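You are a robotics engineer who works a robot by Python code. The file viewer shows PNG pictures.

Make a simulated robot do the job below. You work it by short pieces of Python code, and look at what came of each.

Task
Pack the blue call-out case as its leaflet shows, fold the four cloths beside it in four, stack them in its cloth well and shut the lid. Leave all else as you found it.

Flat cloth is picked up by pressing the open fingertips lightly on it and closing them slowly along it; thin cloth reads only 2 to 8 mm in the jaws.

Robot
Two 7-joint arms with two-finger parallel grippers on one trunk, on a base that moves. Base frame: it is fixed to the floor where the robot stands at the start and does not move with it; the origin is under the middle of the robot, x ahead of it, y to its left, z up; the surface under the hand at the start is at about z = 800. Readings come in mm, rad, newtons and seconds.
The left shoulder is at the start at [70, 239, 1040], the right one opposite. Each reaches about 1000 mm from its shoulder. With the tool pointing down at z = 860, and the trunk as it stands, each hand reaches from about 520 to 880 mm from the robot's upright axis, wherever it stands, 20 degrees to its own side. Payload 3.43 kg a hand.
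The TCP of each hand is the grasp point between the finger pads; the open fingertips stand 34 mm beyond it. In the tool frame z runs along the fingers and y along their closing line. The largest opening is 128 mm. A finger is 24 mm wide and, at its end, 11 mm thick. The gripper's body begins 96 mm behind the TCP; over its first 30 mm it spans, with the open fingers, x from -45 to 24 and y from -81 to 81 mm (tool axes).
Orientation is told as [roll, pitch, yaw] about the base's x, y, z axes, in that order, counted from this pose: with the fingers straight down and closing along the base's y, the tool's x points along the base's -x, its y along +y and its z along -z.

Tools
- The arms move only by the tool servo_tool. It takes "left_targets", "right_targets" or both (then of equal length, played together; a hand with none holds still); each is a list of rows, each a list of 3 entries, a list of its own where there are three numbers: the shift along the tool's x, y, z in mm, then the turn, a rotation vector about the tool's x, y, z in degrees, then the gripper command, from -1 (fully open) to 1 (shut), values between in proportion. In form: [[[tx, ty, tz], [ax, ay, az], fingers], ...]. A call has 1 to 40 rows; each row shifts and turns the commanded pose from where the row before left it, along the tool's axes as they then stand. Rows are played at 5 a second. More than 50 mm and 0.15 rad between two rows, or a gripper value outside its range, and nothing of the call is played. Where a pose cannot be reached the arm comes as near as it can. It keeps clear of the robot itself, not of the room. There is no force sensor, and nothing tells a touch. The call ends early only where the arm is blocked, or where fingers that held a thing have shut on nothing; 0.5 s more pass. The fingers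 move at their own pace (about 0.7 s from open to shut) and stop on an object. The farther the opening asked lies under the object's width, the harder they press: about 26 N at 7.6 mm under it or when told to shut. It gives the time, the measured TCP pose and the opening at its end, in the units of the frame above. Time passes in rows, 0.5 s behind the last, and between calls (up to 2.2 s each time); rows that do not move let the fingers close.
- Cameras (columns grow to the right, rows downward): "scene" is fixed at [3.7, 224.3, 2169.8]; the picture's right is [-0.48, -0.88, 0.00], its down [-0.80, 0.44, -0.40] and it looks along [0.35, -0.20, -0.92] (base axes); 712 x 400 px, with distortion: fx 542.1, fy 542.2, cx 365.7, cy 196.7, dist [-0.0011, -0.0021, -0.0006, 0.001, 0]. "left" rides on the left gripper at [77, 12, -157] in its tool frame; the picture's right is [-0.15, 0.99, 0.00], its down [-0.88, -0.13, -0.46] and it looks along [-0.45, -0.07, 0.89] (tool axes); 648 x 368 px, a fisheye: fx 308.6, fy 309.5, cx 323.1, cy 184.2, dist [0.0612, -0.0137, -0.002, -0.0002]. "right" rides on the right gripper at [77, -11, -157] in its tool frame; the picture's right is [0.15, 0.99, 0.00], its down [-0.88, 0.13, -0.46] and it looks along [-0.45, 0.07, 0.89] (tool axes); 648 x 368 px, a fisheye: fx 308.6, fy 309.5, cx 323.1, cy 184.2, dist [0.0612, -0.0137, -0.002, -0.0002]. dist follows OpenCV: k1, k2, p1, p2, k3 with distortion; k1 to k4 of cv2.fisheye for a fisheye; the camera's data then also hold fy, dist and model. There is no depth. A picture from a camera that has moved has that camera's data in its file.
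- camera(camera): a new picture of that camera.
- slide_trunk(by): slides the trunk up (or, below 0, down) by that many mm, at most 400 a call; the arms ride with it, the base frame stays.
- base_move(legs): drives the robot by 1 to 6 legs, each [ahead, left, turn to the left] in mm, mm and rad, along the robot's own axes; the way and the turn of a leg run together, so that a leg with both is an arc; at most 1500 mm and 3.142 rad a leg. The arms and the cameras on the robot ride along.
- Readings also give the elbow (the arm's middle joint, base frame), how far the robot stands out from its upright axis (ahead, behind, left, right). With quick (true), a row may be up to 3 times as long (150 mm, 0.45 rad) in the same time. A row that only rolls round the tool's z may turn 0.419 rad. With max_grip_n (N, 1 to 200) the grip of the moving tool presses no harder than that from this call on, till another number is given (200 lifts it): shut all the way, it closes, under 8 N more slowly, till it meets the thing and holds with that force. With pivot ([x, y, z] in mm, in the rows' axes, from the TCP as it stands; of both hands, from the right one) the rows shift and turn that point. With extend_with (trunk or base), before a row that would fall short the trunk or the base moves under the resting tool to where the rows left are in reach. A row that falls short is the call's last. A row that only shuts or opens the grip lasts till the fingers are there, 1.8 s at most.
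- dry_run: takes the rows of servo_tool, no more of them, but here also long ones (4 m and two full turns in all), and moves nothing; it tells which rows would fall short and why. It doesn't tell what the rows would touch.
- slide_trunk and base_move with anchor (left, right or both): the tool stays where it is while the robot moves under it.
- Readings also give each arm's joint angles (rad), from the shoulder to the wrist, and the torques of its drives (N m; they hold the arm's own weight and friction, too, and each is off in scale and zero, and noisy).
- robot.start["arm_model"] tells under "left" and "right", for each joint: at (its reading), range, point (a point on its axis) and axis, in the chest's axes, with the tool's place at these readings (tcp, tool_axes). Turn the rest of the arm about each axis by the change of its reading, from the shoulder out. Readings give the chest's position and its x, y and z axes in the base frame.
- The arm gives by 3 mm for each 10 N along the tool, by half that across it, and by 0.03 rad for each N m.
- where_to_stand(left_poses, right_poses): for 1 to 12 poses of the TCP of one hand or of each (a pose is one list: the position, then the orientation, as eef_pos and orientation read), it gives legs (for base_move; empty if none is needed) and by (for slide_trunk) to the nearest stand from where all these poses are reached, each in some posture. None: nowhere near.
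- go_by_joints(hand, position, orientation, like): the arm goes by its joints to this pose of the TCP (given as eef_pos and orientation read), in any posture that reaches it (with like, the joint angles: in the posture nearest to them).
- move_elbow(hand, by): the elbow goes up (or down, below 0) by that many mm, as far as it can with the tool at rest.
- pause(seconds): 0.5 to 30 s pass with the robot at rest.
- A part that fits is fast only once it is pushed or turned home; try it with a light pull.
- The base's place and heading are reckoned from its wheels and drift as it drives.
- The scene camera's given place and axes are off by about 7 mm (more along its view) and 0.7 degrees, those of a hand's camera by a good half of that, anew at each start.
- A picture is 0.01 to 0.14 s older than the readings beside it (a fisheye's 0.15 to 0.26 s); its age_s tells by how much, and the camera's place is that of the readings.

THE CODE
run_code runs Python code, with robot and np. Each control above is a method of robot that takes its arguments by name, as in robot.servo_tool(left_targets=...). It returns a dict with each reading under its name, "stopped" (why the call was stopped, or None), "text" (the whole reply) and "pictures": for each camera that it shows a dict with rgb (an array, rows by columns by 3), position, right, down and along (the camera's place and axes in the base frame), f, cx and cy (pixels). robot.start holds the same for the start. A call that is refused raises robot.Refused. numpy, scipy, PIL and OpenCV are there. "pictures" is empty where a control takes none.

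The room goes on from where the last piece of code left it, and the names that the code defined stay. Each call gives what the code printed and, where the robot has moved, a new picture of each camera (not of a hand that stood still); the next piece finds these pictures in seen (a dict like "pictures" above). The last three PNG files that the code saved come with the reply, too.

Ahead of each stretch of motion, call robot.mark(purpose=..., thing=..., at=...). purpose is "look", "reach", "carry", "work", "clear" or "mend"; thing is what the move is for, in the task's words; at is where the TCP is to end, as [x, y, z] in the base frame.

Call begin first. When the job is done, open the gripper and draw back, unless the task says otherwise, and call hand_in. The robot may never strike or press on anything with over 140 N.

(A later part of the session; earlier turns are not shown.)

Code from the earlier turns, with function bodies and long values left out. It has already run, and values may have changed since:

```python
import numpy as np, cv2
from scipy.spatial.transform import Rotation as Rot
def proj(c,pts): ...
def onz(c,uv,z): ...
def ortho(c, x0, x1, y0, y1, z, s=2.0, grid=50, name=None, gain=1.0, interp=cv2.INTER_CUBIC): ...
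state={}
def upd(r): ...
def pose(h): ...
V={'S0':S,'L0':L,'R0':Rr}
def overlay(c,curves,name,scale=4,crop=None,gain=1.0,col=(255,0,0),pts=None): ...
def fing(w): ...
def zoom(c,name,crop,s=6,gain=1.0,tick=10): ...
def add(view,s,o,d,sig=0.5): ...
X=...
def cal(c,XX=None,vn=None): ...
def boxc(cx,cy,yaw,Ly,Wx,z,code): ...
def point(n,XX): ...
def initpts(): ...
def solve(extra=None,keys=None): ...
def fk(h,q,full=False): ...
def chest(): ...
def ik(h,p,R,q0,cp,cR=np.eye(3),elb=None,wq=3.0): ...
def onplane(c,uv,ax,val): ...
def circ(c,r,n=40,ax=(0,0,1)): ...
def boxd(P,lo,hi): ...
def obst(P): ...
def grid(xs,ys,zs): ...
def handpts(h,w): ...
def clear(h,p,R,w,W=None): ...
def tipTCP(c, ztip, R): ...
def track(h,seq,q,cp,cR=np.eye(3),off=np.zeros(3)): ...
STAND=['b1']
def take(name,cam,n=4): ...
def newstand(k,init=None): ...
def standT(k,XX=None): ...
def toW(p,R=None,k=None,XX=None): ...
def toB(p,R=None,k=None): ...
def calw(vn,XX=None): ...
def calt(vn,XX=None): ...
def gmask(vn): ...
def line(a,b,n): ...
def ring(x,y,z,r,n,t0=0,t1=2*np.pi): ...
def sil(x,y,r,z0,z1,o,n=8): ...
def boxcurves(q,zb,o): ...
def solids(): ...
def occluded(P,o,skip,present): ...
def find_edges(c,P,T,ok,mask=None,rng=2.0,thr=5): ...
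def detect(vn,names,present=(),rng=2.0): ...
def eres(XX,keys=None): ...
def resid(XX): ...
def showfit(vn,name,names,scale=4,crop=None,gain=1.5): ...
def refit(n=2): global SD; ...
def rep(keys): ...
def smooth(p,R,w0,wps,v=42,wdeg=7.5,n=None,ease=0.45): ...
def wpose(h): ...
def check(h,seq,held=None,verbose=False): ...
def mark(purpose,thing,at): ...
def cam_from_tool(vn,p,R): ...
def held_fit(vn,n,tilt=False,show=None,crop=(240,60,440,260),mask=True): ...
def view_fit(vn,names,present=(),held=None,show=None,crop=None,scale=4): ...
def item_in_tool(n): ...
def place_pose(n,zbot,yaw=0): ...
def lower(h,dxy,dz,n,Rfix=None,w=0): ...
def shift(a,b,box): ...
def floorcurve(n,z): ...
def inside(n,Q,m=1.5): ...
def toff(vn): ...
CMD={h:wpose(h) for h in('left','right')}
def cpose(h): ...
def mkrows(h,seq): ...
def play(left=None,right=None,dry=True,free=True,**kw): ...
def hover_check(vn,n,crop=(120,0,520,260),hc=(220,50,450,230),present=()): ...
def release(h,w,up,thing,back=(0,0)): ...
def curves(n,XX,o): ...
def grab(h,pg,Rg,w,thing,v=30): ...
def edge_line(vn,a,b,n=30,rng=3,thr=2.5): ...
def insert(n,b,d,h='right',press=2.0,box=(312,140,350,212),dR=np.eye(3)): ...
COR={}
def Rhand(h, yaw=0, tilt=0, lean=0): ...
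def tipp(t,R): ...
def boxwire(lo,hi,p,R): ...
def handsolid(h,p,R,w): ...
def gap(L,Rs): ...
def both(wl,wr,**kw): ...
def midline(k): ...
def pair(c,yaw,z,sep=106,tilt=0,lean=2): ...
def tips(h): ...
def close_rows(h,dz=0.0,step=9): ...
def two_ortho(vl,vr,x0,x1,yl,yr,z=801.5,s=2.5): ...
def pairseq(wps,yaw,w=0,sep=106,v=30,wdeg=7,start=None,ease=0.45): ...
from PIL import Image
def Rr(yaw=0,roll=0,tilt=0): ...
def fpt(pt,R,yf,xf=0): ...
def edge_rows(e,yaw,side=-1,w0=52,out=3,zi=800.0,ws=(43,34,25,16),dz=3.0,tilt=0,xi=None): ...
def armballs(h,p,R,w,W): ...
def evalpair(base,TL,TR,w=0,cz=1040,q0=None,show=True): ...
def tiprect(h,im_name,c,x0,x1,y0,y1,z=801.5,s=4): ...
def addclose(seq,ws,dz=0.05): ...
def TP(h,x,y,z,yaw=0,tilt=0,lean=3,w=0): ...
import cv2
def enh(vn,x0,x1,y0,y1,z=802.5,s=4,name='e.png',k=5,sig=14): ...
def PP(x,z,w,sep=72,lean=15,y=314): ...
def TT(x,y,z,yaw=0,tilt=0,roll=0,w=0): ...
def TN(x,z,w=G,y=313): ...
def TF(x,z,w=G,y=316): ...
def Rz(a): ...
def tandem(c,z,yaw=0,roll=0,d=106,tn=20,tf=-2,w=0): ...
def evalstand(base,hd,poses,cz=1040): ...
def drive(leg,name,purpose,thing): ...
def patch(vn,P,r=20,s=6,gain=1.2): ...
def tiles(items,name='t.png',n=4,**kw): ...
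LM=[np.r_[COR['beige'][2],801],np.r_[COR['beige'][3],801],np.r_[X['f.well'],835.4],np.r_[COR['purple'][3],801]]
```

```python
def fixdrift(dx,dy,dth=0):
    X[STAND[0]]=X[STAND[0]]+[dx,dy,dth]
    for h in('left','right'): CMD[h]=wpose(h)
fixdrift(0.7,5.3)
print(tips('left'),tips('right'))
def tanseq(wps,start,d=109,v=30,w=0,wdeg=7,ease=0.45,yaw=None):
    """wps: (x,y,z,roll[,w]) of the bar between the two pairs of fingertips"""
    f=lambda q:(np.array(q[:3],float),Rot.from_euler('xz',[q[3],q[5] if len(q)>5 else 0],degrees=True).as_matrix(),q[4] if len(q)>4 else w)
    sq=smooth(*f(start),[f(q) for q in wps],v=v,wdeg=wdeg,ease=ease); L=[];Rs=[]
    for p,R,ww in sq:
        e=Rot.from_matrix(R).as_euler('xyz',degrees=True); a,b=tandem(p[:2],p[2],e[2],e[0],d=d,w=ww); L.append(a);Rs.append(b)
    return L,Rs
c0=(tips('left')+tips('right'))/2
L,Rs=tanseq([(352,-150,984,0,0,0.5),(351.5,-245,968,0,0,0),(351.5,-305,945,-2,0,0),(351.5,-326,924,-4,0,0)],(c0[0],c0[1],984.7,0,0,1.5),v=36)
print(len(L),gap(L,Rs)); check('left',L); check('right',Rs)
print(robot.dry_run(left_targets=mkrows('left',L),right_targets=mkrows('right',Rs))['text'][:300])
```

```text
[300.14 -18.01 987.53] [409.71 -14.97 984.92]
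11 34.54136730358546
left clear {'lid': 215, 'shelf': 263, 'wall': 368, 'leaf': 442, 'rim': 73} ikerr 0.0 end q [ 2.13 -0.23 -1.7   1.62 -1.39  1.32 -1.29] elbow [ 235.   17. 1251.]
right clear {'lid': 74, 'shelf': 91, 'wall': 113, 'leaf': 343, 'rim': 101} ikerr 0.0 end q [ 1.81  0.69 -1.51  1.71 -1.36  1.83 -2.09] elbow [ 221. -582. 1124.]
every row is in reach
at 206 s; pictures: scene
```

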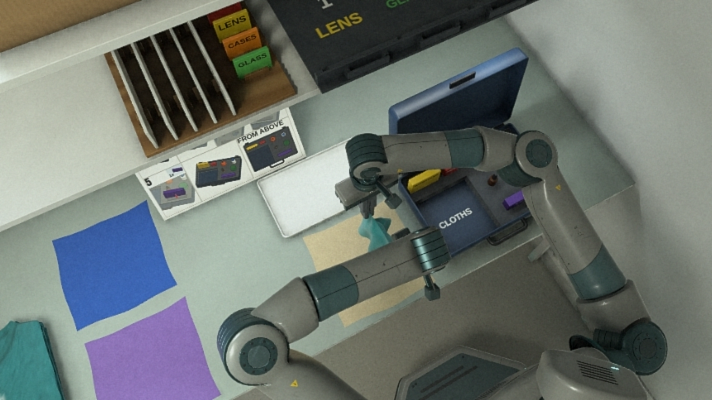

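```python
mark('carry','teal cloth',Rs[-1][0])
r=play(left=L,right=Rs,dry=False)
take('R64','right',4);take('L19','left',4);take('S22','scene')
zoom(V['L19'],'z1.png',(170,0,470,220),s=3.5,gain=1.5);zoom(V['R64'],'z2.png',(170,0,470,220),s=3.5,gain=1.5)
```

```text
left t 209.1 stopped None at [ 286.34 -322.99  959.6 ] err [0.97 0.54 0.24] rot err [ 0.45 -0.04  0.01] w 3.1 elbow [232.0, 18.0, 1252.0] q [2.126, -0.223, -1.696, 1.63, -1.398, 1.335, -1.29]
right t 209.1 stopped None at [ 406.84 -323.43  957.9 ] err [-0.35  0.2   0.  ] rot err [ 0.11 -0.1   0.07] w 2.5 elbow [213.0, -581.0, 1142.0] q [1.869, 0.688, -1.585, 1.717, -1.325, 1.784, -2.1]
at 209 s; pictures: scene, right, left, z1.png, z2.png
```

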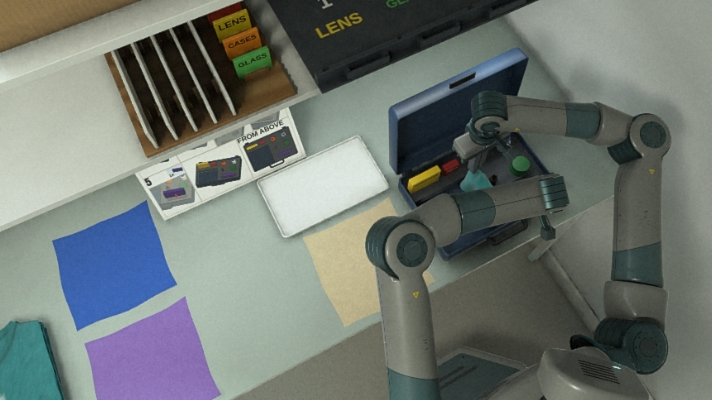

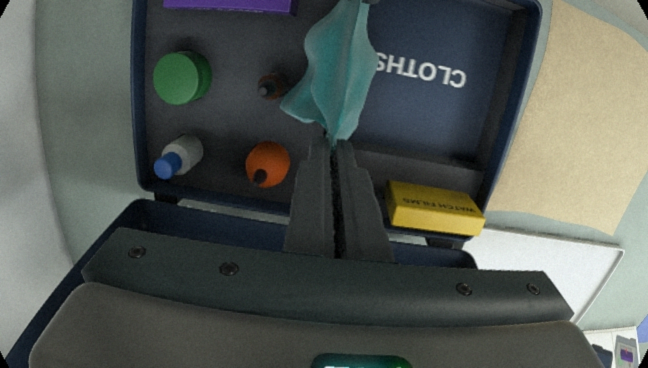

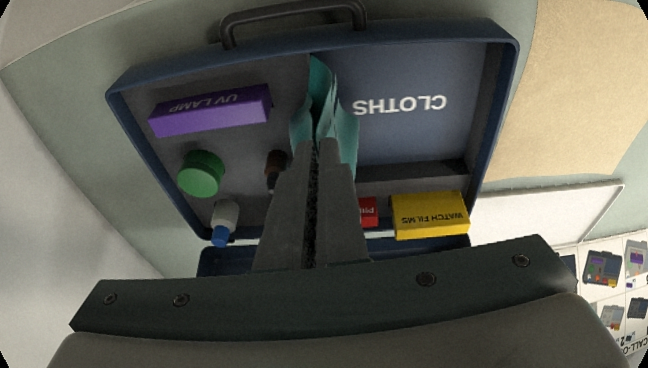

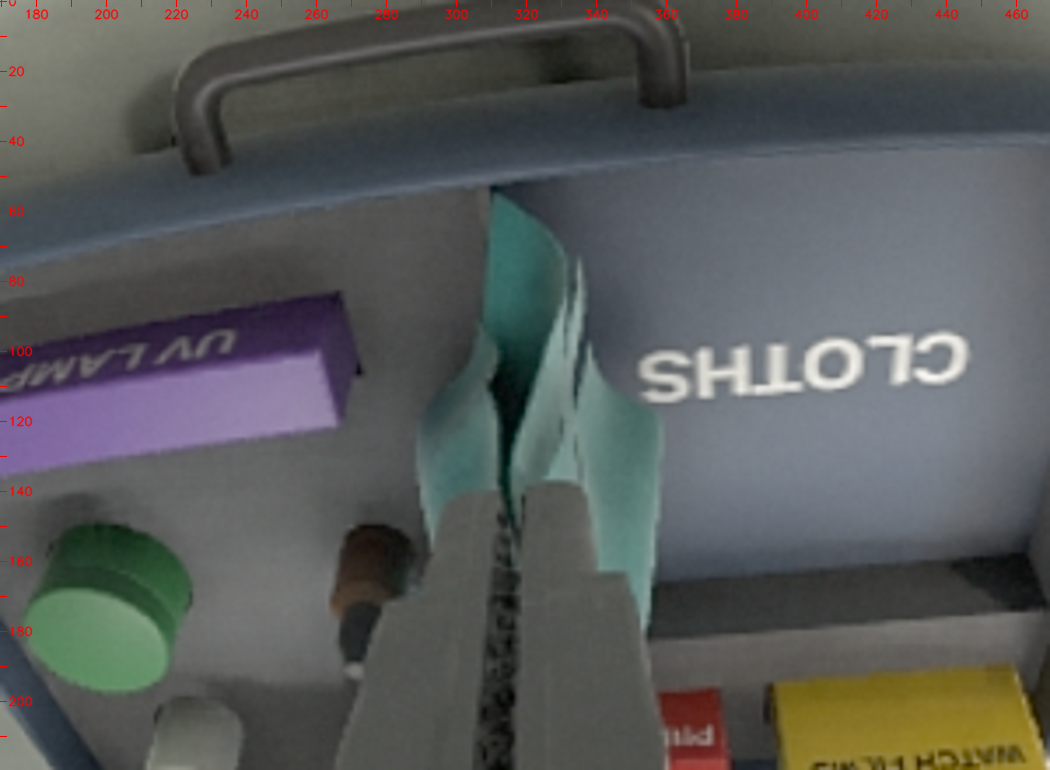

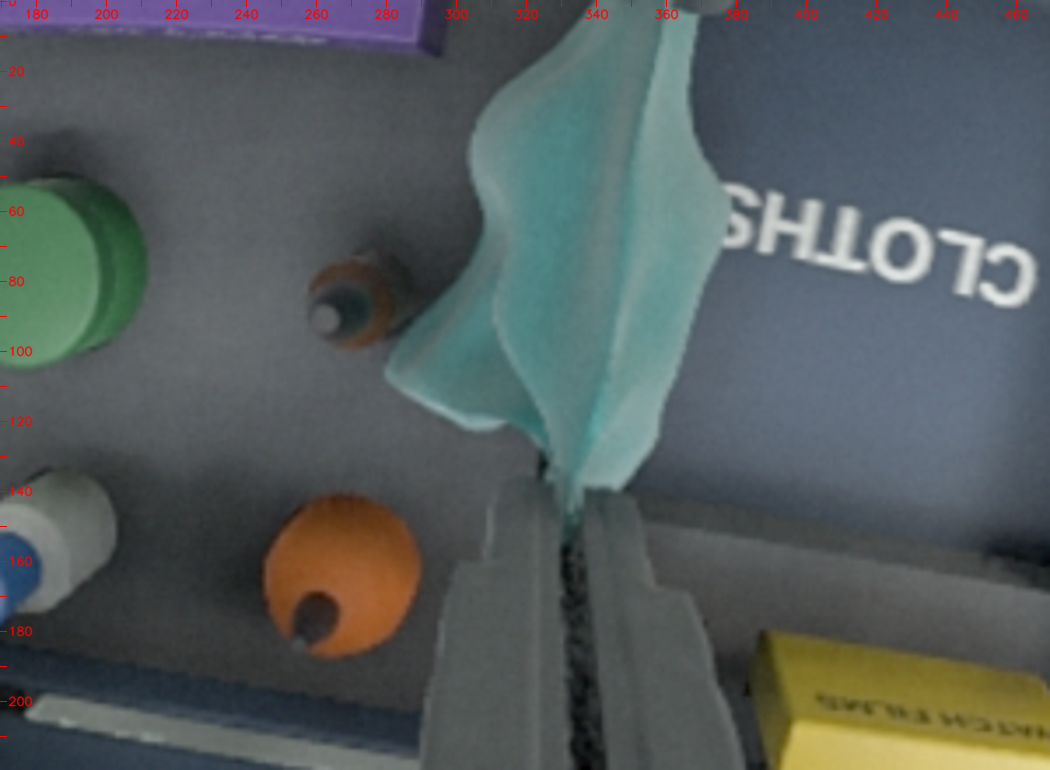

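```python
L,Rs=tanseq([(351.5,-313,910,-8),(351.5,-283,872,-16),(351.5,-250,839,-24),(351.5,-229,821,-28)],(351.5,-326,924,-4),v=22)
print(len(L),gap(L,Rs)); check('left',L); check('right',Rs)
mark('carry','teal cloth',Rs[-1][0])
r=play(left=L,right=Rs)
take('R65','right',4);take('L20','left',4);take('S23','scene')
ortho(calw('L20'),240,460,-370,-140,815,s=4,grid=25,name='o1.png',gain=1.5)
ortho(calw('R65'),240,460,-370,-140,815,s=4,grid=25,name='o2.png',gain=1.5)
```

```text
8 34.541367303585496
left clear {'lid': 206, 'shelf': 240, 'wall': 383, 'leaf': 407, 'rim': 9} ikerr 0.0 end q [ 1.86  0.2  -1.82  2.21 -2.05  1.02 -0.83] elbow [ 297.  196. 1150.]
right clear {'lid': 64, 'shelf': 105, 'wall': 125, 'leaf': 291, 'rim': 23} ikerr 0.0 end q [ 1.77  0.27 -1.79  1.62 -1.48  1.88 -1.83] elbow [ 296. -420. 1112.]
left t 211.8 stopped None at [ 286.22 -212.49  852.  ] err [ 0.85 -0.13 -0.3 ] rot err [-0.02  0.1   0.32] w 3.0 elbow [290.0, 192.0, 1165.0] q [1.89, 0.185, -1.855, 2.206, -2.063, 0.986, -0.801]
right t 211.8 stopped None at [ 407.52 -211.63  852.5 ] err [0.33 1.42 1.5 ] rot err [-0.29  0.24 -0.15] w 2.7 elbow [284.0, -403.0, 1161.0] q [1.892, 0.229, -1.976, 1.613, -1.363, 1.728, -1.855]
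at 212 s; pictures: scene, right, left, o1.png, o2.png
```

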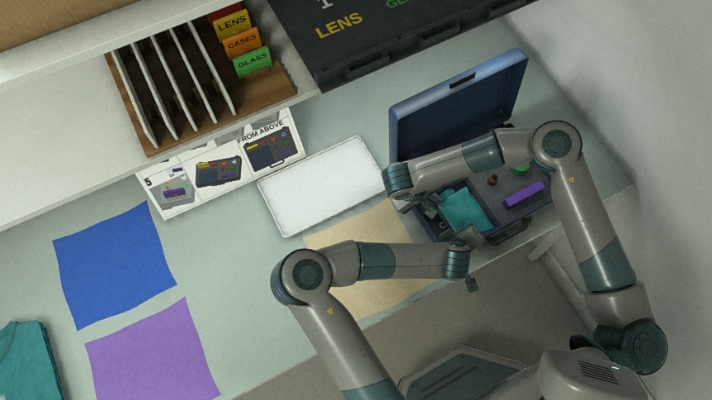

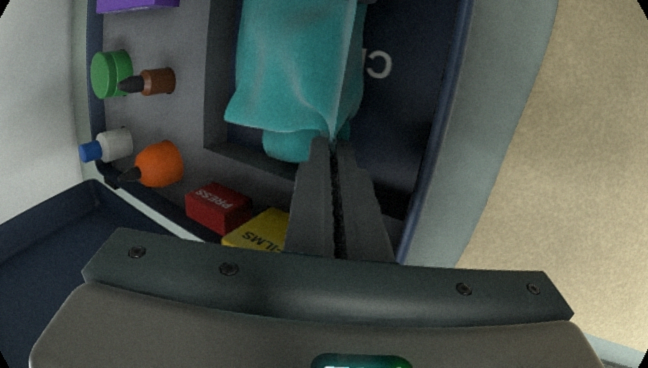

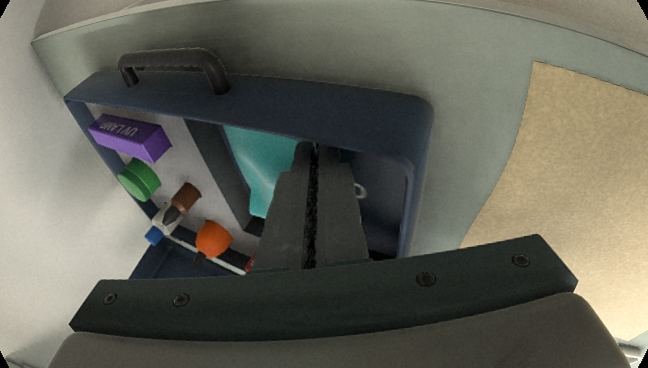

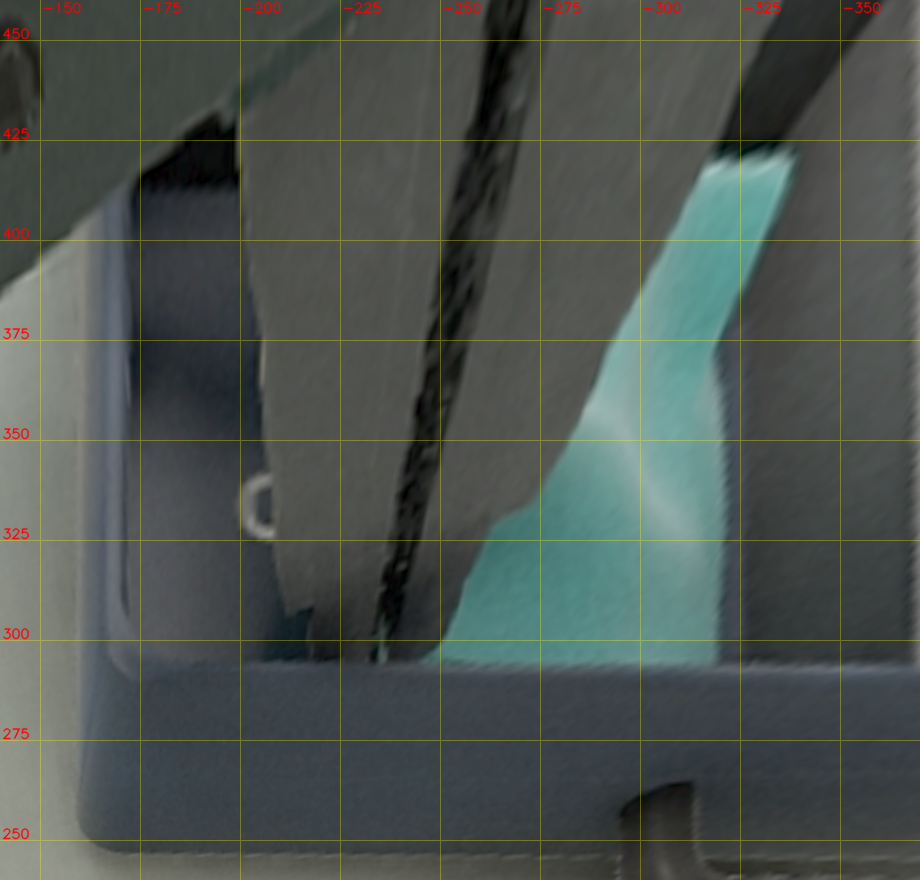

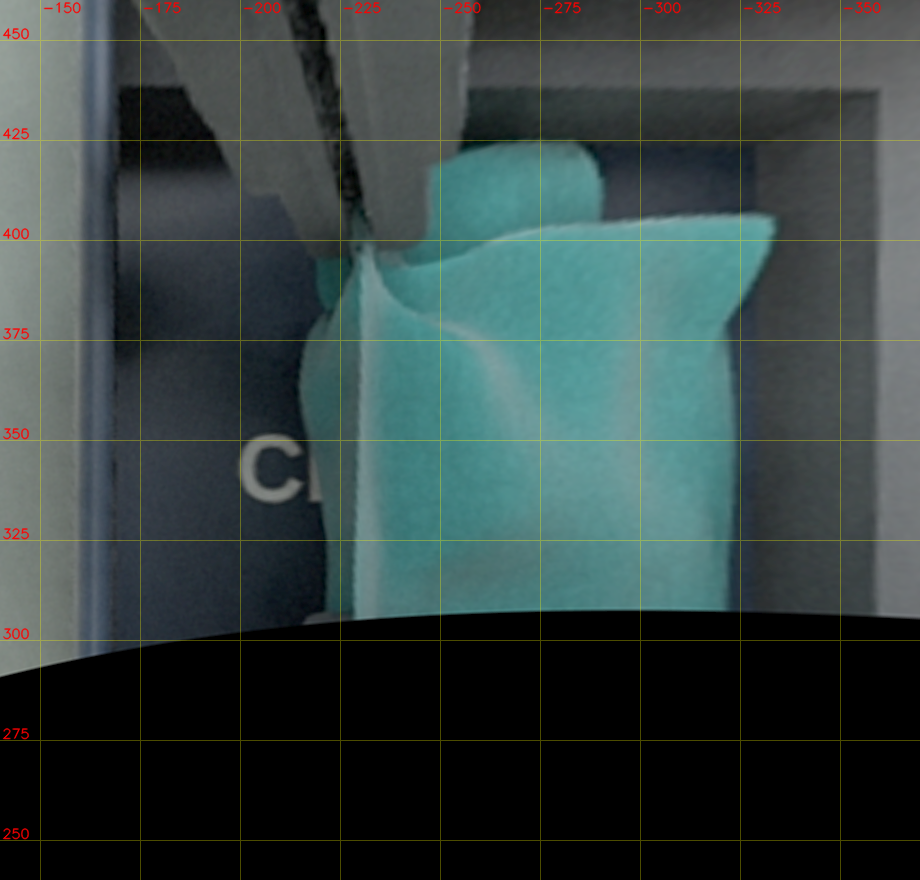

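```python
take('R65','right',10)
zoom(V['R65'],'z1.png',(200,0,400,190),s=5,gain=1.7);zoom(V['S23'],'z2.png',(410,160,530,260),s=8,gain=1.6)
```

```text
at 212 s; pictures: z1.png, z2.png
```

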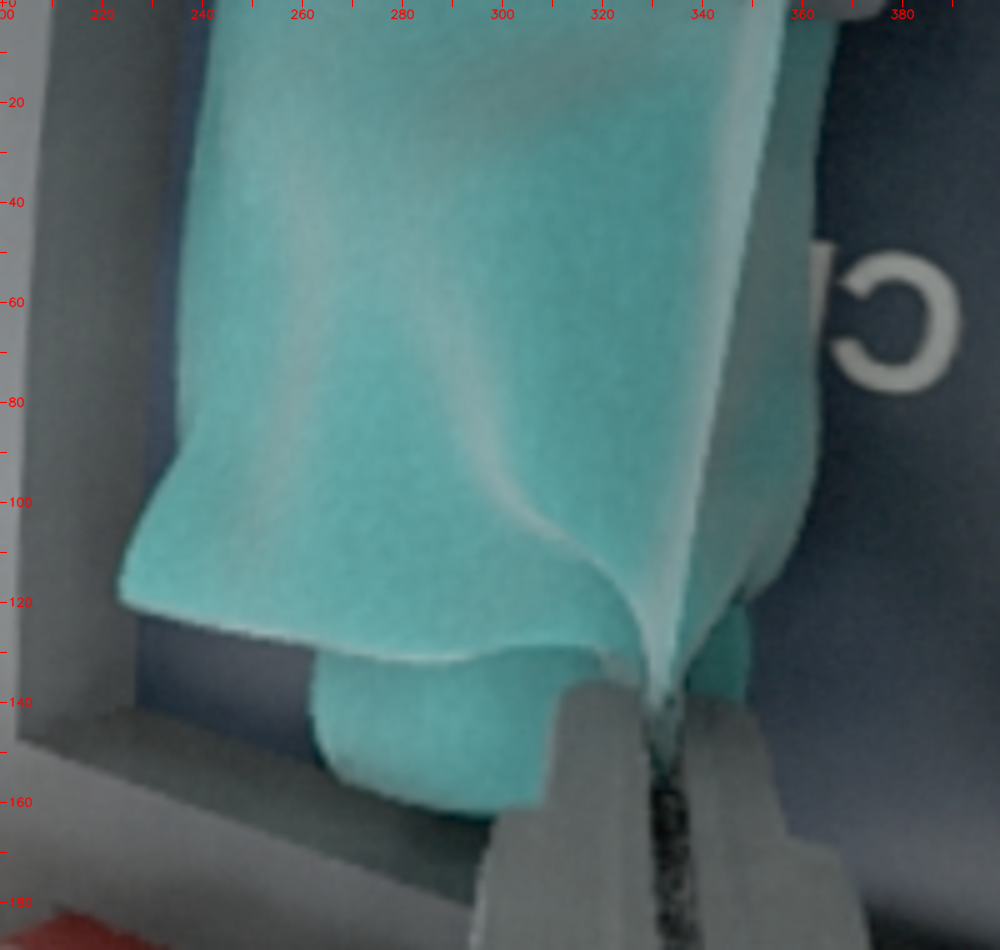

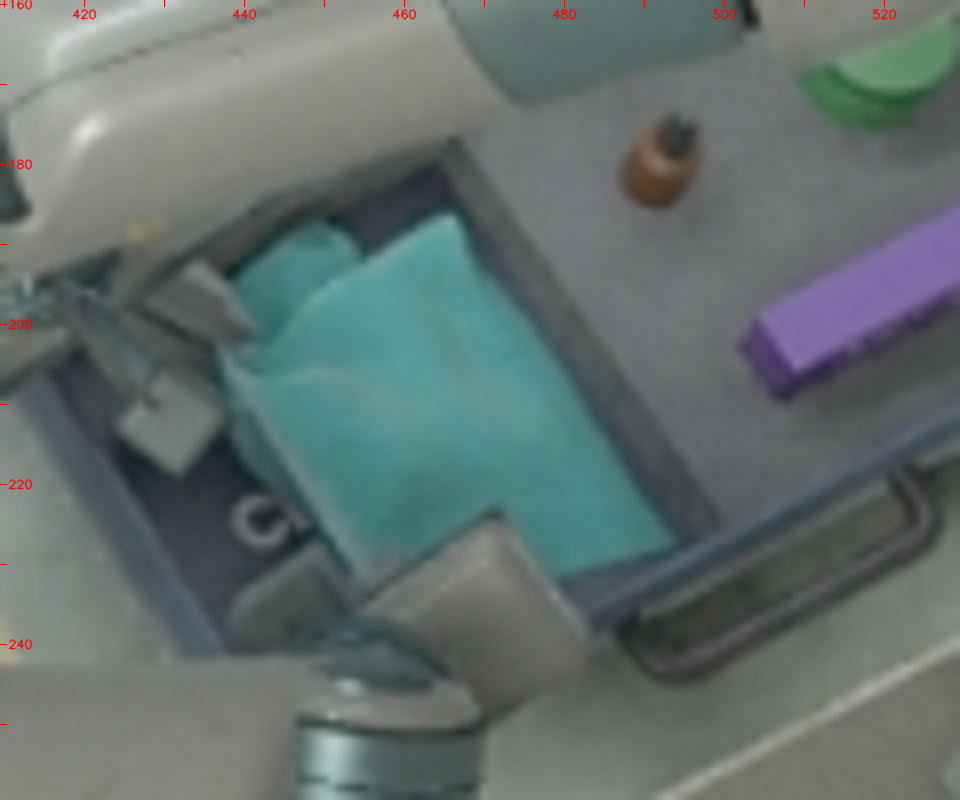

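```python
L,Rs=tanseq([(350,-248,845,-23),(348,-280,885,-13),(347,-305,928,-4)],(351.5,-229,821,-28),v=30)
print(len(L),gap(L,Rs)); check('left',L); check('right',Rs)
mark('mend','teal cloth',Rs[-1][0])
r=play(left=L,right=Rs)
take('R66','right',6);take('L21','left',6);take('S24','scene')
zoom(V['L21'],'z1.png',(220,20,420,220),s=4.5,gain=1.6);zoom(V['R66'],'z2.png',(220,0,420,200),s=4.5,gain=1.6)
```

```text
6 34.5413673035855
left clear {'lid': 206, 'shelf': 244, 'wall': 389, 'leaf': 418, 'rim': 12} ikerr 0.0 end q [ 2.13 -0.18 -1.68  1.7  -1.4   1.34 -1.27] elbow [ 239.   37. 1253.]
right clear {'lid': 66, 'shelf': 105, 'wall': 129, 'leaf': 304, 'rim': 37} ikerr 0.0 end q [ 2.01  0.64 -1.79  1.72 -1.22  1.65 -2.1 ] elbow [ 211. -565. 1186.]
left t 214.3 stopped None at [ 280.96 -302.81  962.9 ] err [ 0.09 -0.28 -0.46] rot err [-0.03 -0.28 -0.16] w 3.0 elbow [228.0, 36.0, 1268.0] q [2.164, -0.178, -1.717, 1.709, -1.382, 1.292, -1.264]
right t 214.3 stopped None at [ 402.56 -302.85  962.  ] err [-0.12 -0.22  0.1 ] rot err [-0.01 -0.1  -0.04] w 2.5 elbow [207.0, -565.0, 1189.0] q [2.014, 0.639, -1.789, 1.724, -1.227, 1.649, -2.094]
at 216 s; pictures: scene, right, left, z1.png, z2.png
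```

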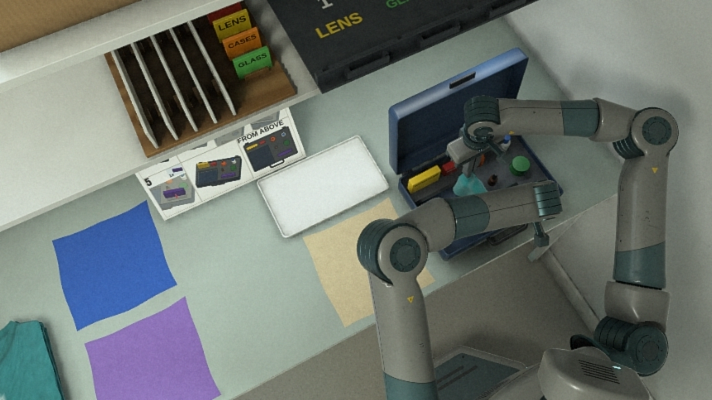

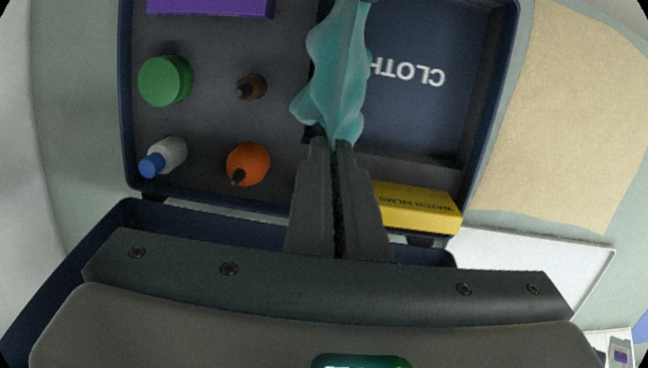

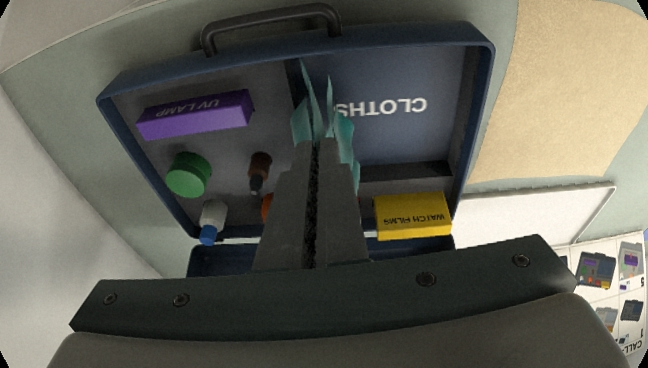

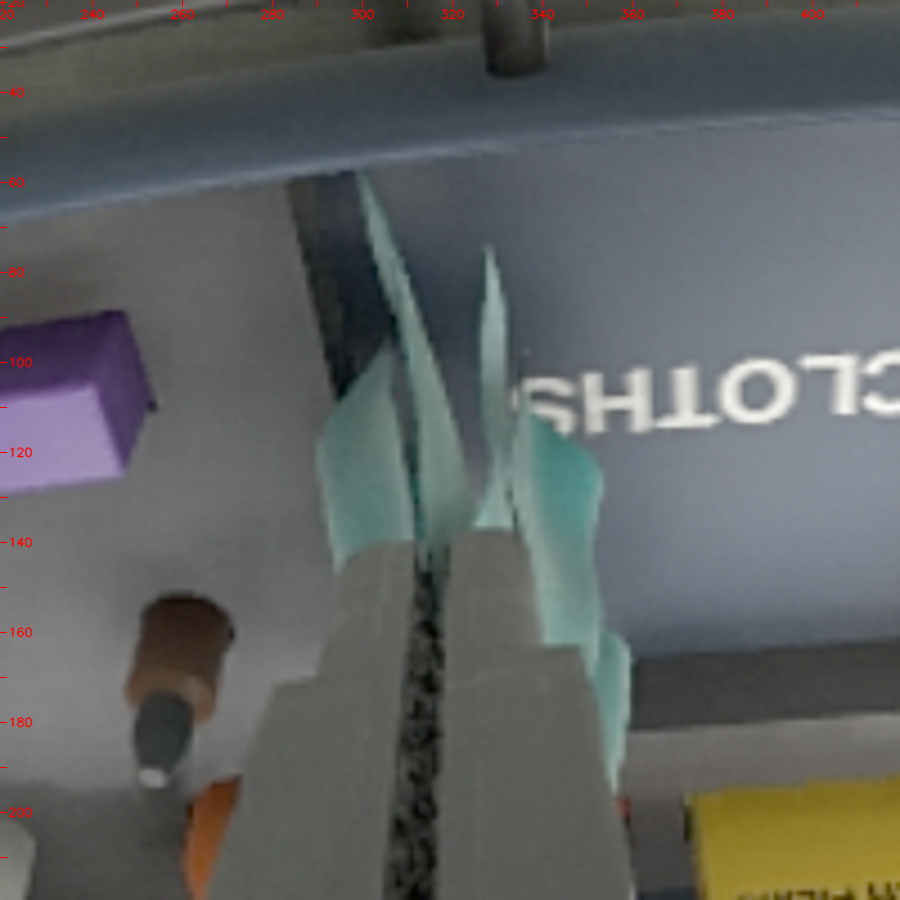

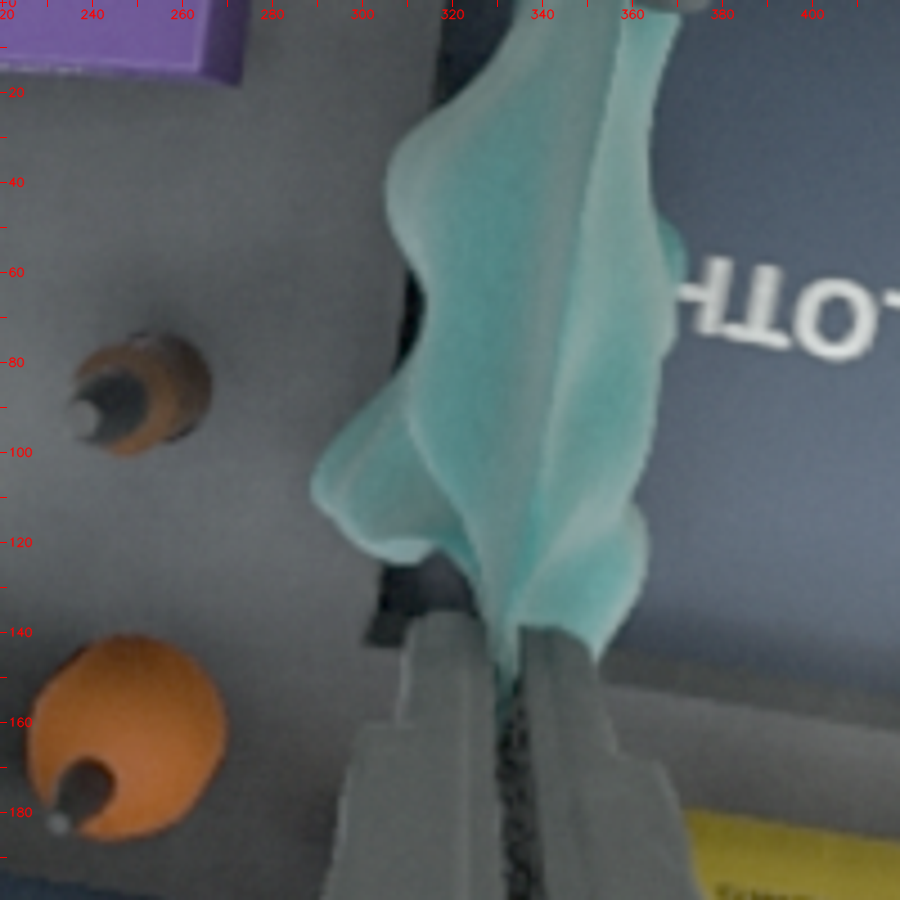

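```python
c=calw('L21')
for uv in((299,57),(328,74),(306,95),(337,103),(356,195),(359,163)):
    print(uv,[np.round(onz(c,uv,z),0) for z in(828,838)])
c=calw('R66')
for uv in((289,107),(305,124),(363,116),(352,146),(372,58),(305,42)):
    print(uv,[np.round(onz(c,uv,z),0) for z in(828,860)])
print(tips('left'),tips('right'))
```

```text
(299, 57) [array([ 267., -321.,  828.]), array([ 263., -320.,  838.])]
(328, 74) [array([ 287., -299.,  828.]), array([ 282., -298.,  838.])]
(306, 95) [array([ 307., -322.,  828.]), array([ 301., -320.,  838.])]
(337, 103) [array([ 319., -294.,  828.]), array([ 313., -294.,  838.])]
(356, 195) [array([ 457., -285.,  828.]), array([ 445., -284.,  838.])]
(359, 163) [array([ 401., -278.,  828.]), array([ 392., -278.,  838.])]
(289, 107) [array([ 394., -350.,  828.]), array([ 388., -346.,  860.])]
(305, 124) [array([ 409., -333.,  828.]), array([ 401., -330.,  860.])]
(363, 116) [array([ 392., -278.,  828.]), array([ 386., -281.,  860.])]
(352, 146) [array([ 424., -284.,  828.]), array([ 414., -286.,  860.])]
(372, 58) [array([ 336., -279.,  828.]), array([ 336., -282.,  860.])]
(305, 42) [array([ 331., -342.,  828.]), array([ 331., -338.,  860.])]
[ 292.74 -305.09  931.09] [ 401.44 -305.22  928.1 ]
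at 216 s; pictures: none, as the robot has not moved
```

```python
L,Rs=tanseq([(347,-325,922,-2),(347,-336,908,-4),(348,-318,890,-10),(349,-286,864,-18),(350.5,-253,838,-24),(351,-227,821,-27)],(347,-305,928,-4),v=20)
print(len(L),gap(L,Rs)); check('left',L); check('right',Rs)
mark('mend','teal cloth',Rs[-1][0])
r=play(left=L,right=Rs)
take('R67','right',8);take('L22','left',4);take('S25','scene')
zoom(V['R67'],'z1.png',(200,0,400,190),s=5,gain=1.7);zoom(V['S25'],'z2.png',(410,160,530,260),s=8,gain=1.6)
```

```text
11 34.54136730358548
left clear {'lid': 206, 'shelf': 242, 'wall': 359, 'leaf': 407, 'rim': 9} ikerr 0.0 end q [ 1.91  0.18 -1.86  2.21 -2.04  0.98 -0.81] elbow [ 292.  189. 1169.]
right clear {'lid': 65, 'shelf': 105, 'wall': 105, 'leaf': 292, 'rim': 21} ikerr 0.0 end q [ 1.88  0.24 -1.96  1.62 -1.37  1.72 -1.85] elbow [ 288. -410. 1155.]
left t 218.2 stopped None at [ 284.91 -210.59  853.  ] err [0.04 0.31 0.41] rot err [0.15 0.06 0.11] w 3.0 elbow [285.0, 186.0, 1182.0] q [1.936, 0.169, -1.888, 2.206, -2.039, 0.955, -0.792]
right t 218.2 stopped None at [ 406.41 -211.23  851.7 ] err [-0.27  0.34  0.42] rot err [ 0.31 -0.07  0.14] w 2.5 elbow [284.0, -411.0, 1157.0] q [1.88, 0.248, -1.948, 1.63, -1.379, 1.724, -1.85]
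at 218 s; pictures: scene, right, left, z1.png, z2.png
```

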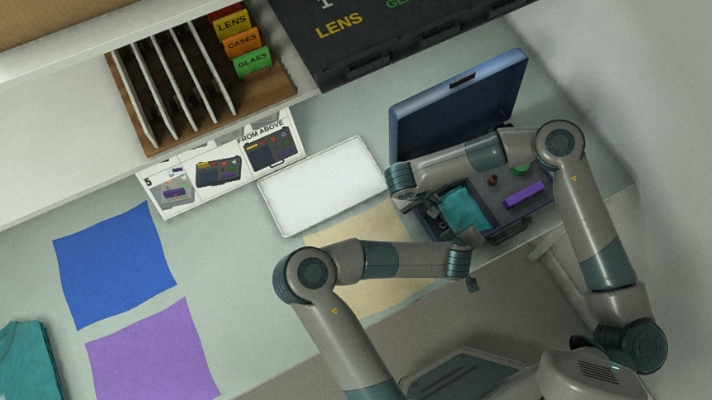

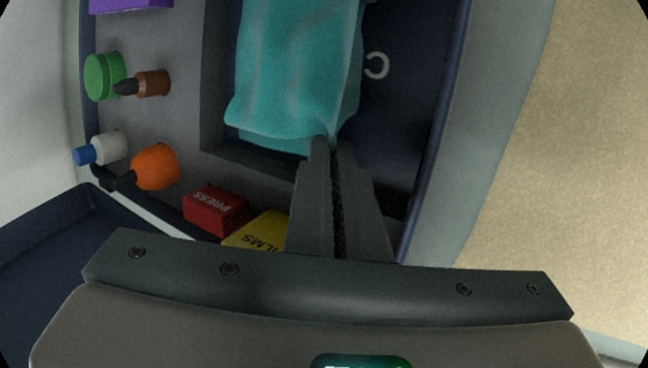

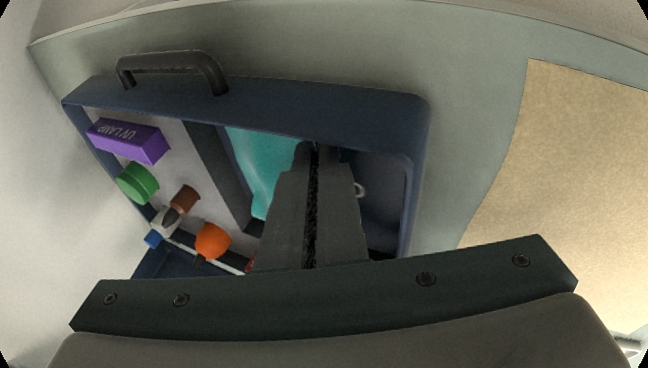

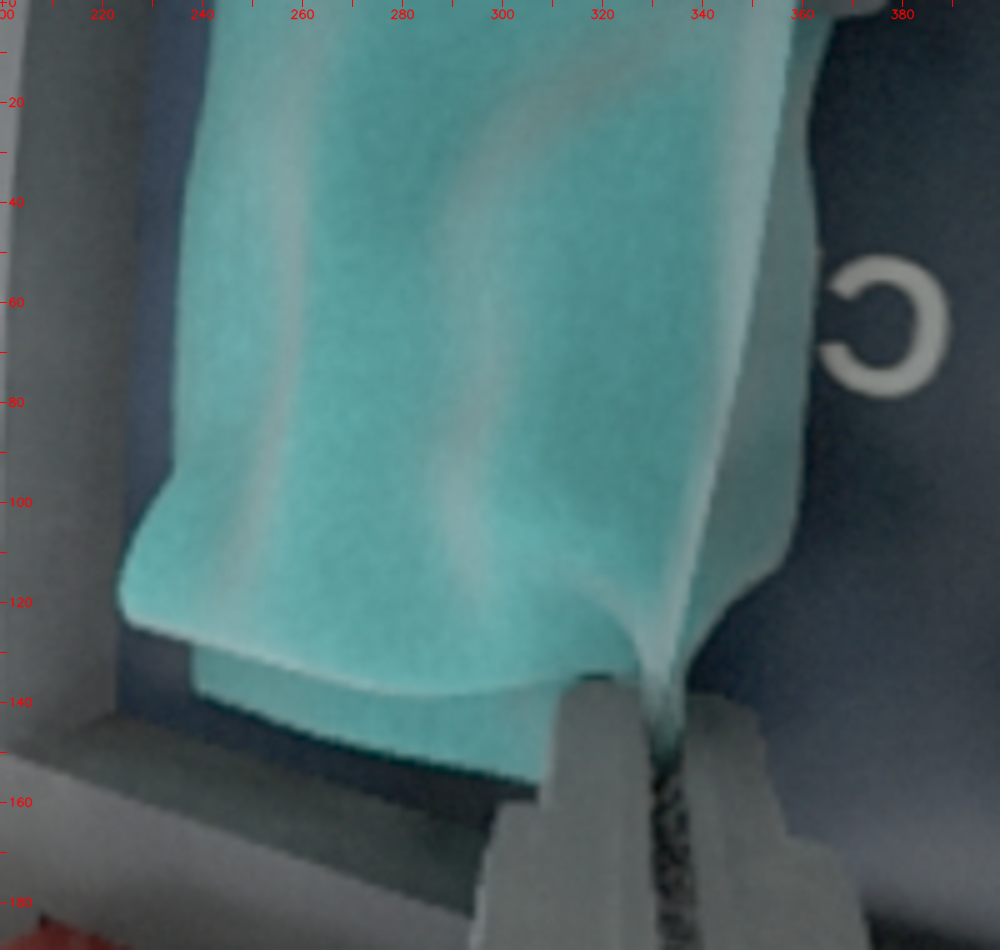

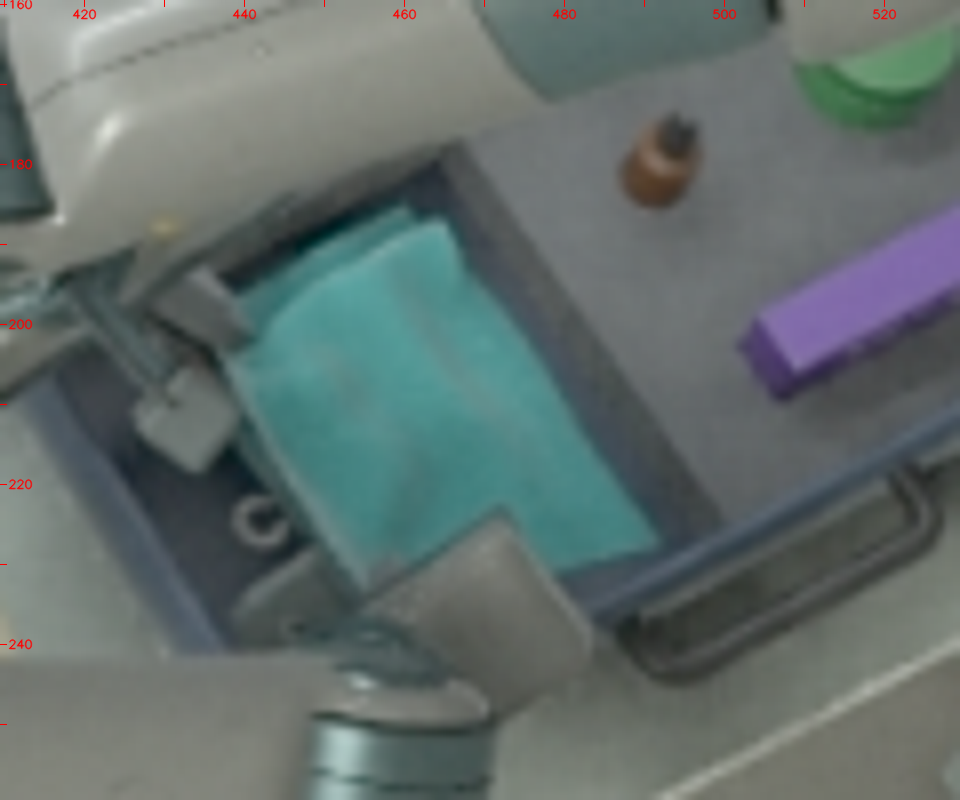

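```python
L,Rs=tanseq([(351,-226,820,-27,18)],(351,-227,821,-27,0),v=22)
l2,r2=tanseq([(351,-220,828,-22,20),(351,-206,831,-12,20),(351,-202,842,-6,22),(351,-204,872,-3,28),(351,-205,905,0,36)],(351,-226,820,-27,18),v=22)
L+=l2;Rs+=r2
print(len(L),gap(L,Rs)); check('left',L); check('right',Rs)
print([clear('right',*s)['rim'] for s in Rs],[clear('left',*s)['rim'] for s in L])
```

```text
9 34.54136730358552
left clear {'lid': 206, 'shelf': 250, 'wall': 481, 'leaf': 401, 'rim': 7} ikerr 0.0 end q [ 2.18 -0.01 -1.79  1.93 -1.4   1.27 -1.25] elbow [ 241.  107. 1275.]
right clear {'lid': 65, 'shelf': 109, 'wall': 187, 'leaf': 291, 'rim': 9} ikerr 0.0 end q [ 1.93  0.49 -1.72  1.68 -1.23  1.57 -1.98] elbow [ 252. -507. 1170.]
[12, 9, 9, 11, 10, 14, 30, 44, 51] [9, 9, 7, 10, 10, 13, 30, 44, 50]
at 218 s; pictures: none, as the robot has not moved
```

```python
mark('clear','teal cloth',Rs[-1][0])
r=play(left=L,right=Rs)
take('R68','right',8);take('L23','left',4);take('S26','scene')
ortho(calw('R68'),240,460,-370,-140,815,s=4,grid=25,name='o2.png',gain=1.6)
ortho(calw('L23'),240,460,-370,-140,815,s=4,grid=25,name='o1.png',gain=1.6)
```

```text
left t 220.6 stopped None at [ 284.99 -204.69  940.3 ] err [ 0.12  0.31 -0.15] rot err [-0.11  0.   -0.11] w 37.0 elbow [232.0, 106.0, 1285.0] q [2.199, -0.014, -1.815, 1.943, -1.395, 1.244, -1.246]
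right t 220.6 stopped None at [ 406.49 -205.53  938.3 ] err [-0.19 -0.53 -0.68] rot err [ 0.11 -0.11  0.1 ] w 34.6 elbow [247.0, -508.0, 1172.0] q [1.927, 0.489, -1.721, 1.689, -1.232, 1.567, -1.974]
at 221 s; pictures: scene, right, left, o2.png, o1.png
```

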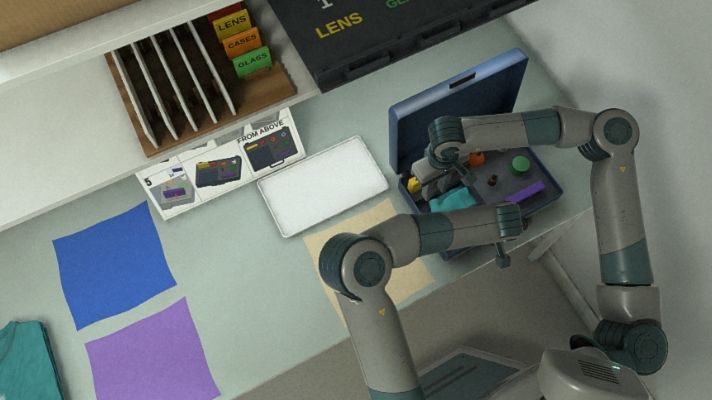

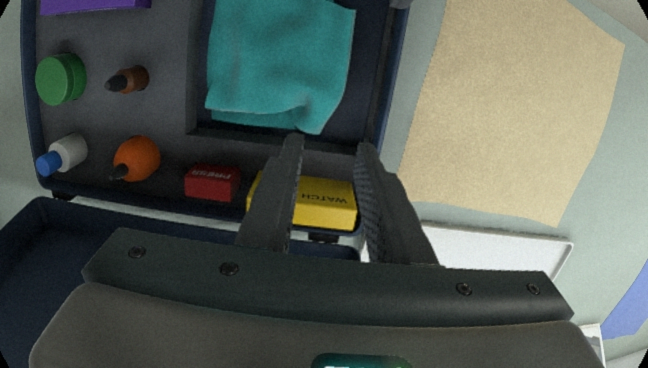

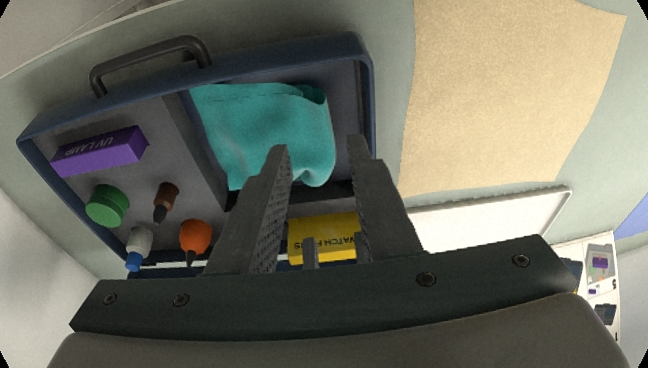

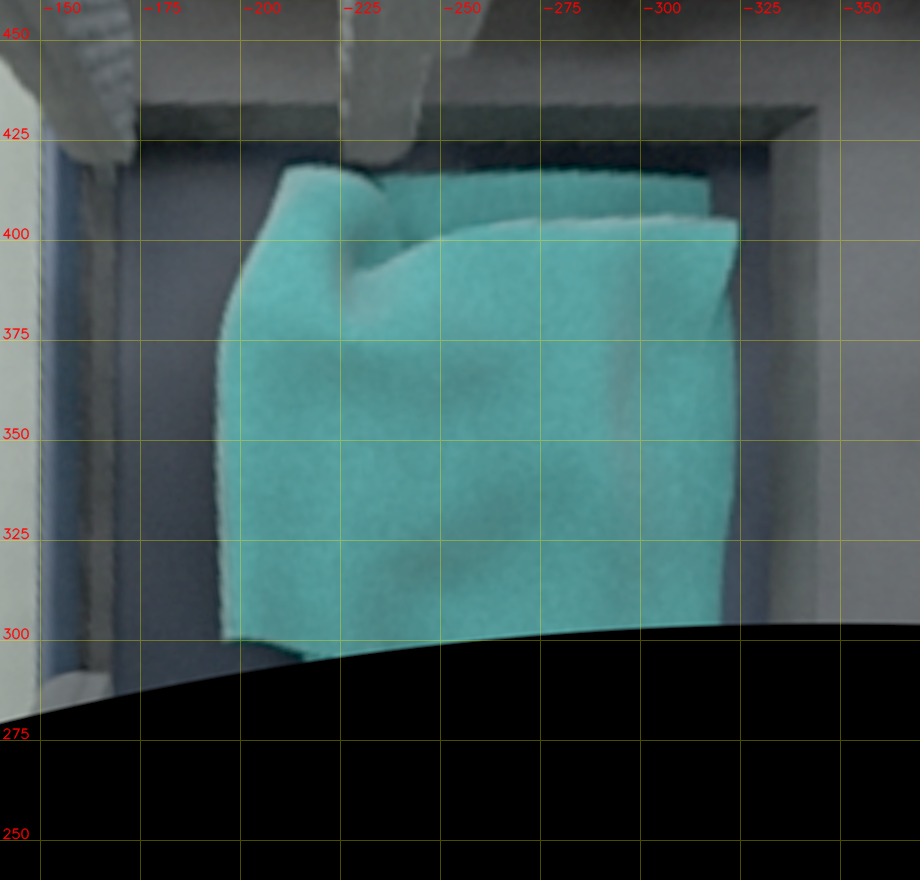

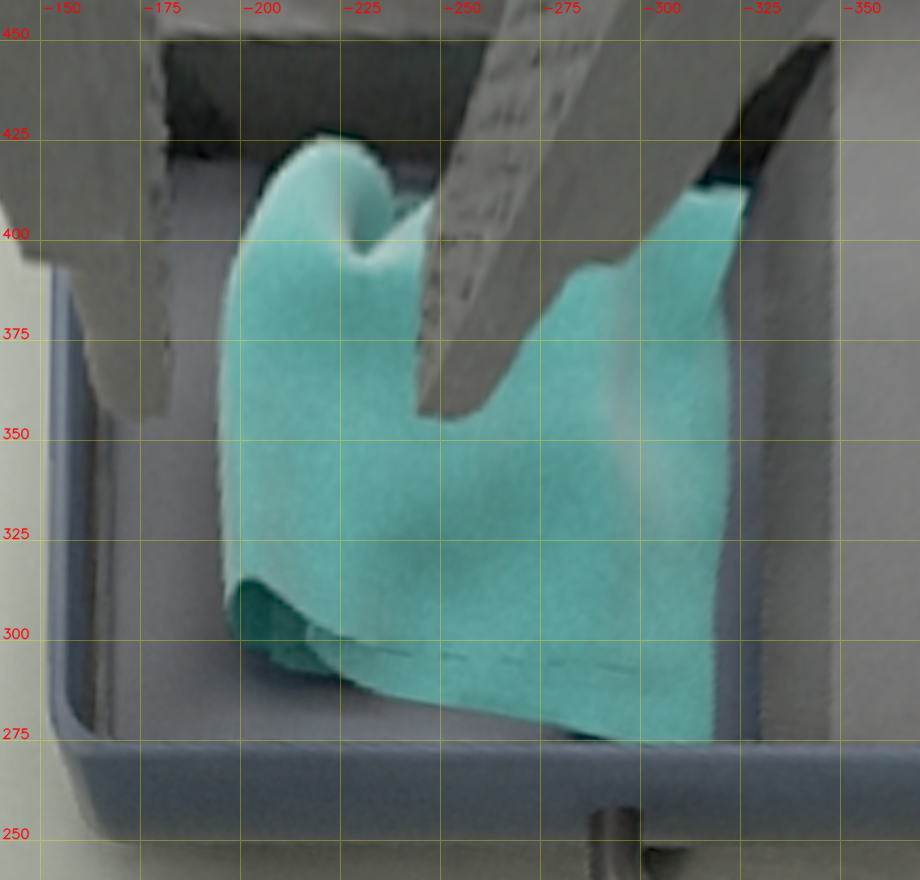

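```python
def orth(vn,x0,x1,y0,y1,z=801,s=1.0):
    c=calw(vn); xs=x1-(np.arange(int((x1-x0)*s))+.5)/s; ys=y1-(np.arange(int((y1-y0)*s))+.5)/s
    P=np.stack(np.meshgrid(xs,ys,indexing='ij'),-1); P=np.concatenate([P,np.full(P.shape[:2]+(1,),z)],-1)
    uv=np.asarray(proj(c,P.reshape(-1,3))).reshape(P.shape[:2]+(2,)).astype(np.float32)
    return cv2.remap(np.asarray(V[vn]['rgb'],np.float32),uv[...,0],uv[...,1],cv2.INTER_LINEAR),xs,ys
def chroma(im,k):
    r_,g_,b_=[im[...,i] for i in range(3)]; s_=r_+g_+b_+1e-3
    return {'beige':(r_-b_)/s_,'purple':(r_+b_-2*g_)/s_,'blue':(b_-r_)/s_,'teal':(g_-r_)/s_}[k]
def edges(vn,k,c,yaw,vs,us=None,z=801,span=(105,160),show=False):
    """near and far edge (along u) at the side offsets vs; left and right edge at the offsets us"""
    cam=calw(vn); u=np.array([np.cos(np.radians(yaw)),np.sin(np.radians(yaw))]); v=np.array([-u[1],u[0]]); F=chroma(np.asarray(V[vn]['rgb'],np.float32),k)
    def scan(p0,d,e):
        t=np.arange(span[0],span[1],0.5); vals=[]
        for o in(-4,-2,0,2,4):
            P=np.c_[p0+o*e+t[:,None]*d,np.full(len(t),z)]; uv=np.asarray(proj(cam,P)).astype(np.float32)
            if uv[:,0].min()<1 or uv[:,1].min()<1 or uv[:,0].max()>F.shape[1]-2 or uv[:,1].max()>F.shape[0]-2: return np.nan
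            vals.append(cv2.remap(F,uv[None,:,0],uv[None,:,1],cv2.INTER_LINEAR)[0])
        f=np.mean(vals,0); hi=np.median(f[:10]); i0=np.argmin(np.gradient(cv2.GaussianBlur(f[None],(0,0),2)[0])); lo=np.median(f[min(i0+8,len(f)-2):i0+16])
        if hi-lo<0.04: return np.nan
        return t[i0]
    o={'near':[-scan(c+a*v,-u,v) for a in vs],'far':[scan(c+a*v,u,v) for a in vs]}
    if us is not None: o['left']=[scan(c+a*u,v,u) for a in us]; o['right']=[-scan(c+a*u,-v,u) for a in us]
    return {k_:np.array(x) for k_,x in o.items()}
c,yaw=midline('beige'); print(c,yaw)
vs=[-118,-106,-75,-45,0,45,75,106,118]; us=[-110,-60,0,60,110]
for vn in('R63','L18','L23','L21','R68','R55','S18','S20'):
    e=edges(vn,'beige',c,yaw,vs,us); print(vn); [print('   ',k,x) for k,x in e.items()]
```

```text
[359.72   8.59] -1.9983139173627007
R63
    near [nan nan nan nan nan nan nan nan nan]
    far [129.5 127.5 123.5 123.5   nan 126.5 126.  130.  131.5]
    left [ nan 135. 137. 130. 128.]
    right [   nan    nan -127.  -128.5 -130.5]
L18
    near [nan nan nan nan nan nan nan nan nan]
    far [128.  127.  109.    nan   nan 123.  124.5 129.  130.5]
    left [  nan 135.5 137.5 130.5 128. ]
    right [-124.5 -122.  -126.5 -127.5 -129.5]
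L23
    near [nan nan nan nan nan nan nan nan nan]
    far [130.  128.  124.5 125.  126.  125.5 127.  131.5 133.5]
    left [134.5 138.  140.  132.  130. ]
    right [-125.  -122.5 -127.  -128.  -130.5]
L21
    near [nan nan nan nan nan nan nan nan nan]
    far [128.  126.  122.5 122.5 124.  123.5 126.  129.  131. ]
    left [ nan  nan  nan 131. 130.]
    right [-125.5 -145.  -143.5 -141.5 -139.5]
R68
    near [   nan    nan    nan    nan    nan    nan -130.5 -129.5 -130. ]
    far [110.5 127.  123.5 123.5 125.5 125.  126.  130.5 132. ]
    left [133.  136.  137.5 130.5 128. ]
    right [   nan -156.5 -155.  -157.5 -118.5]
R55
    near [   nan    nan    nan -136.5 -139.5 -135.5 -131.5 -131.  -131. ]
    far [  nan   nan   nan   nan   nan   nan 125.  129.  130.5]
    left [132.5 135.5   nan   nan 129. ]
    right [nan nan nan nan nan]
S18
    near [   nan -132.  -134.5 -137.  -140.5 -135.5 -132.5 -131.5 -131.5]
    far [156.  133.5 122.5 123.5 125.  124.5 125.  128.5 143.5]
    left [133.5 136.  138.  130.5 129.5]
    right [-113.5 -122.5 -128.  -129.  -130.5]
S20
    near [-147.5 -155.5    nan    nan -140.5 -136.  -132.5 -131.  -131.5]
    far [139.5 132.  130.    nan 125.  124.5 126.  129.5 130.5]
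    left [133.  136.  138.  130.5 129. ]
    right [nan nan nan nan nan]
at 221 s; pictures: none, as the robot has not moved
```

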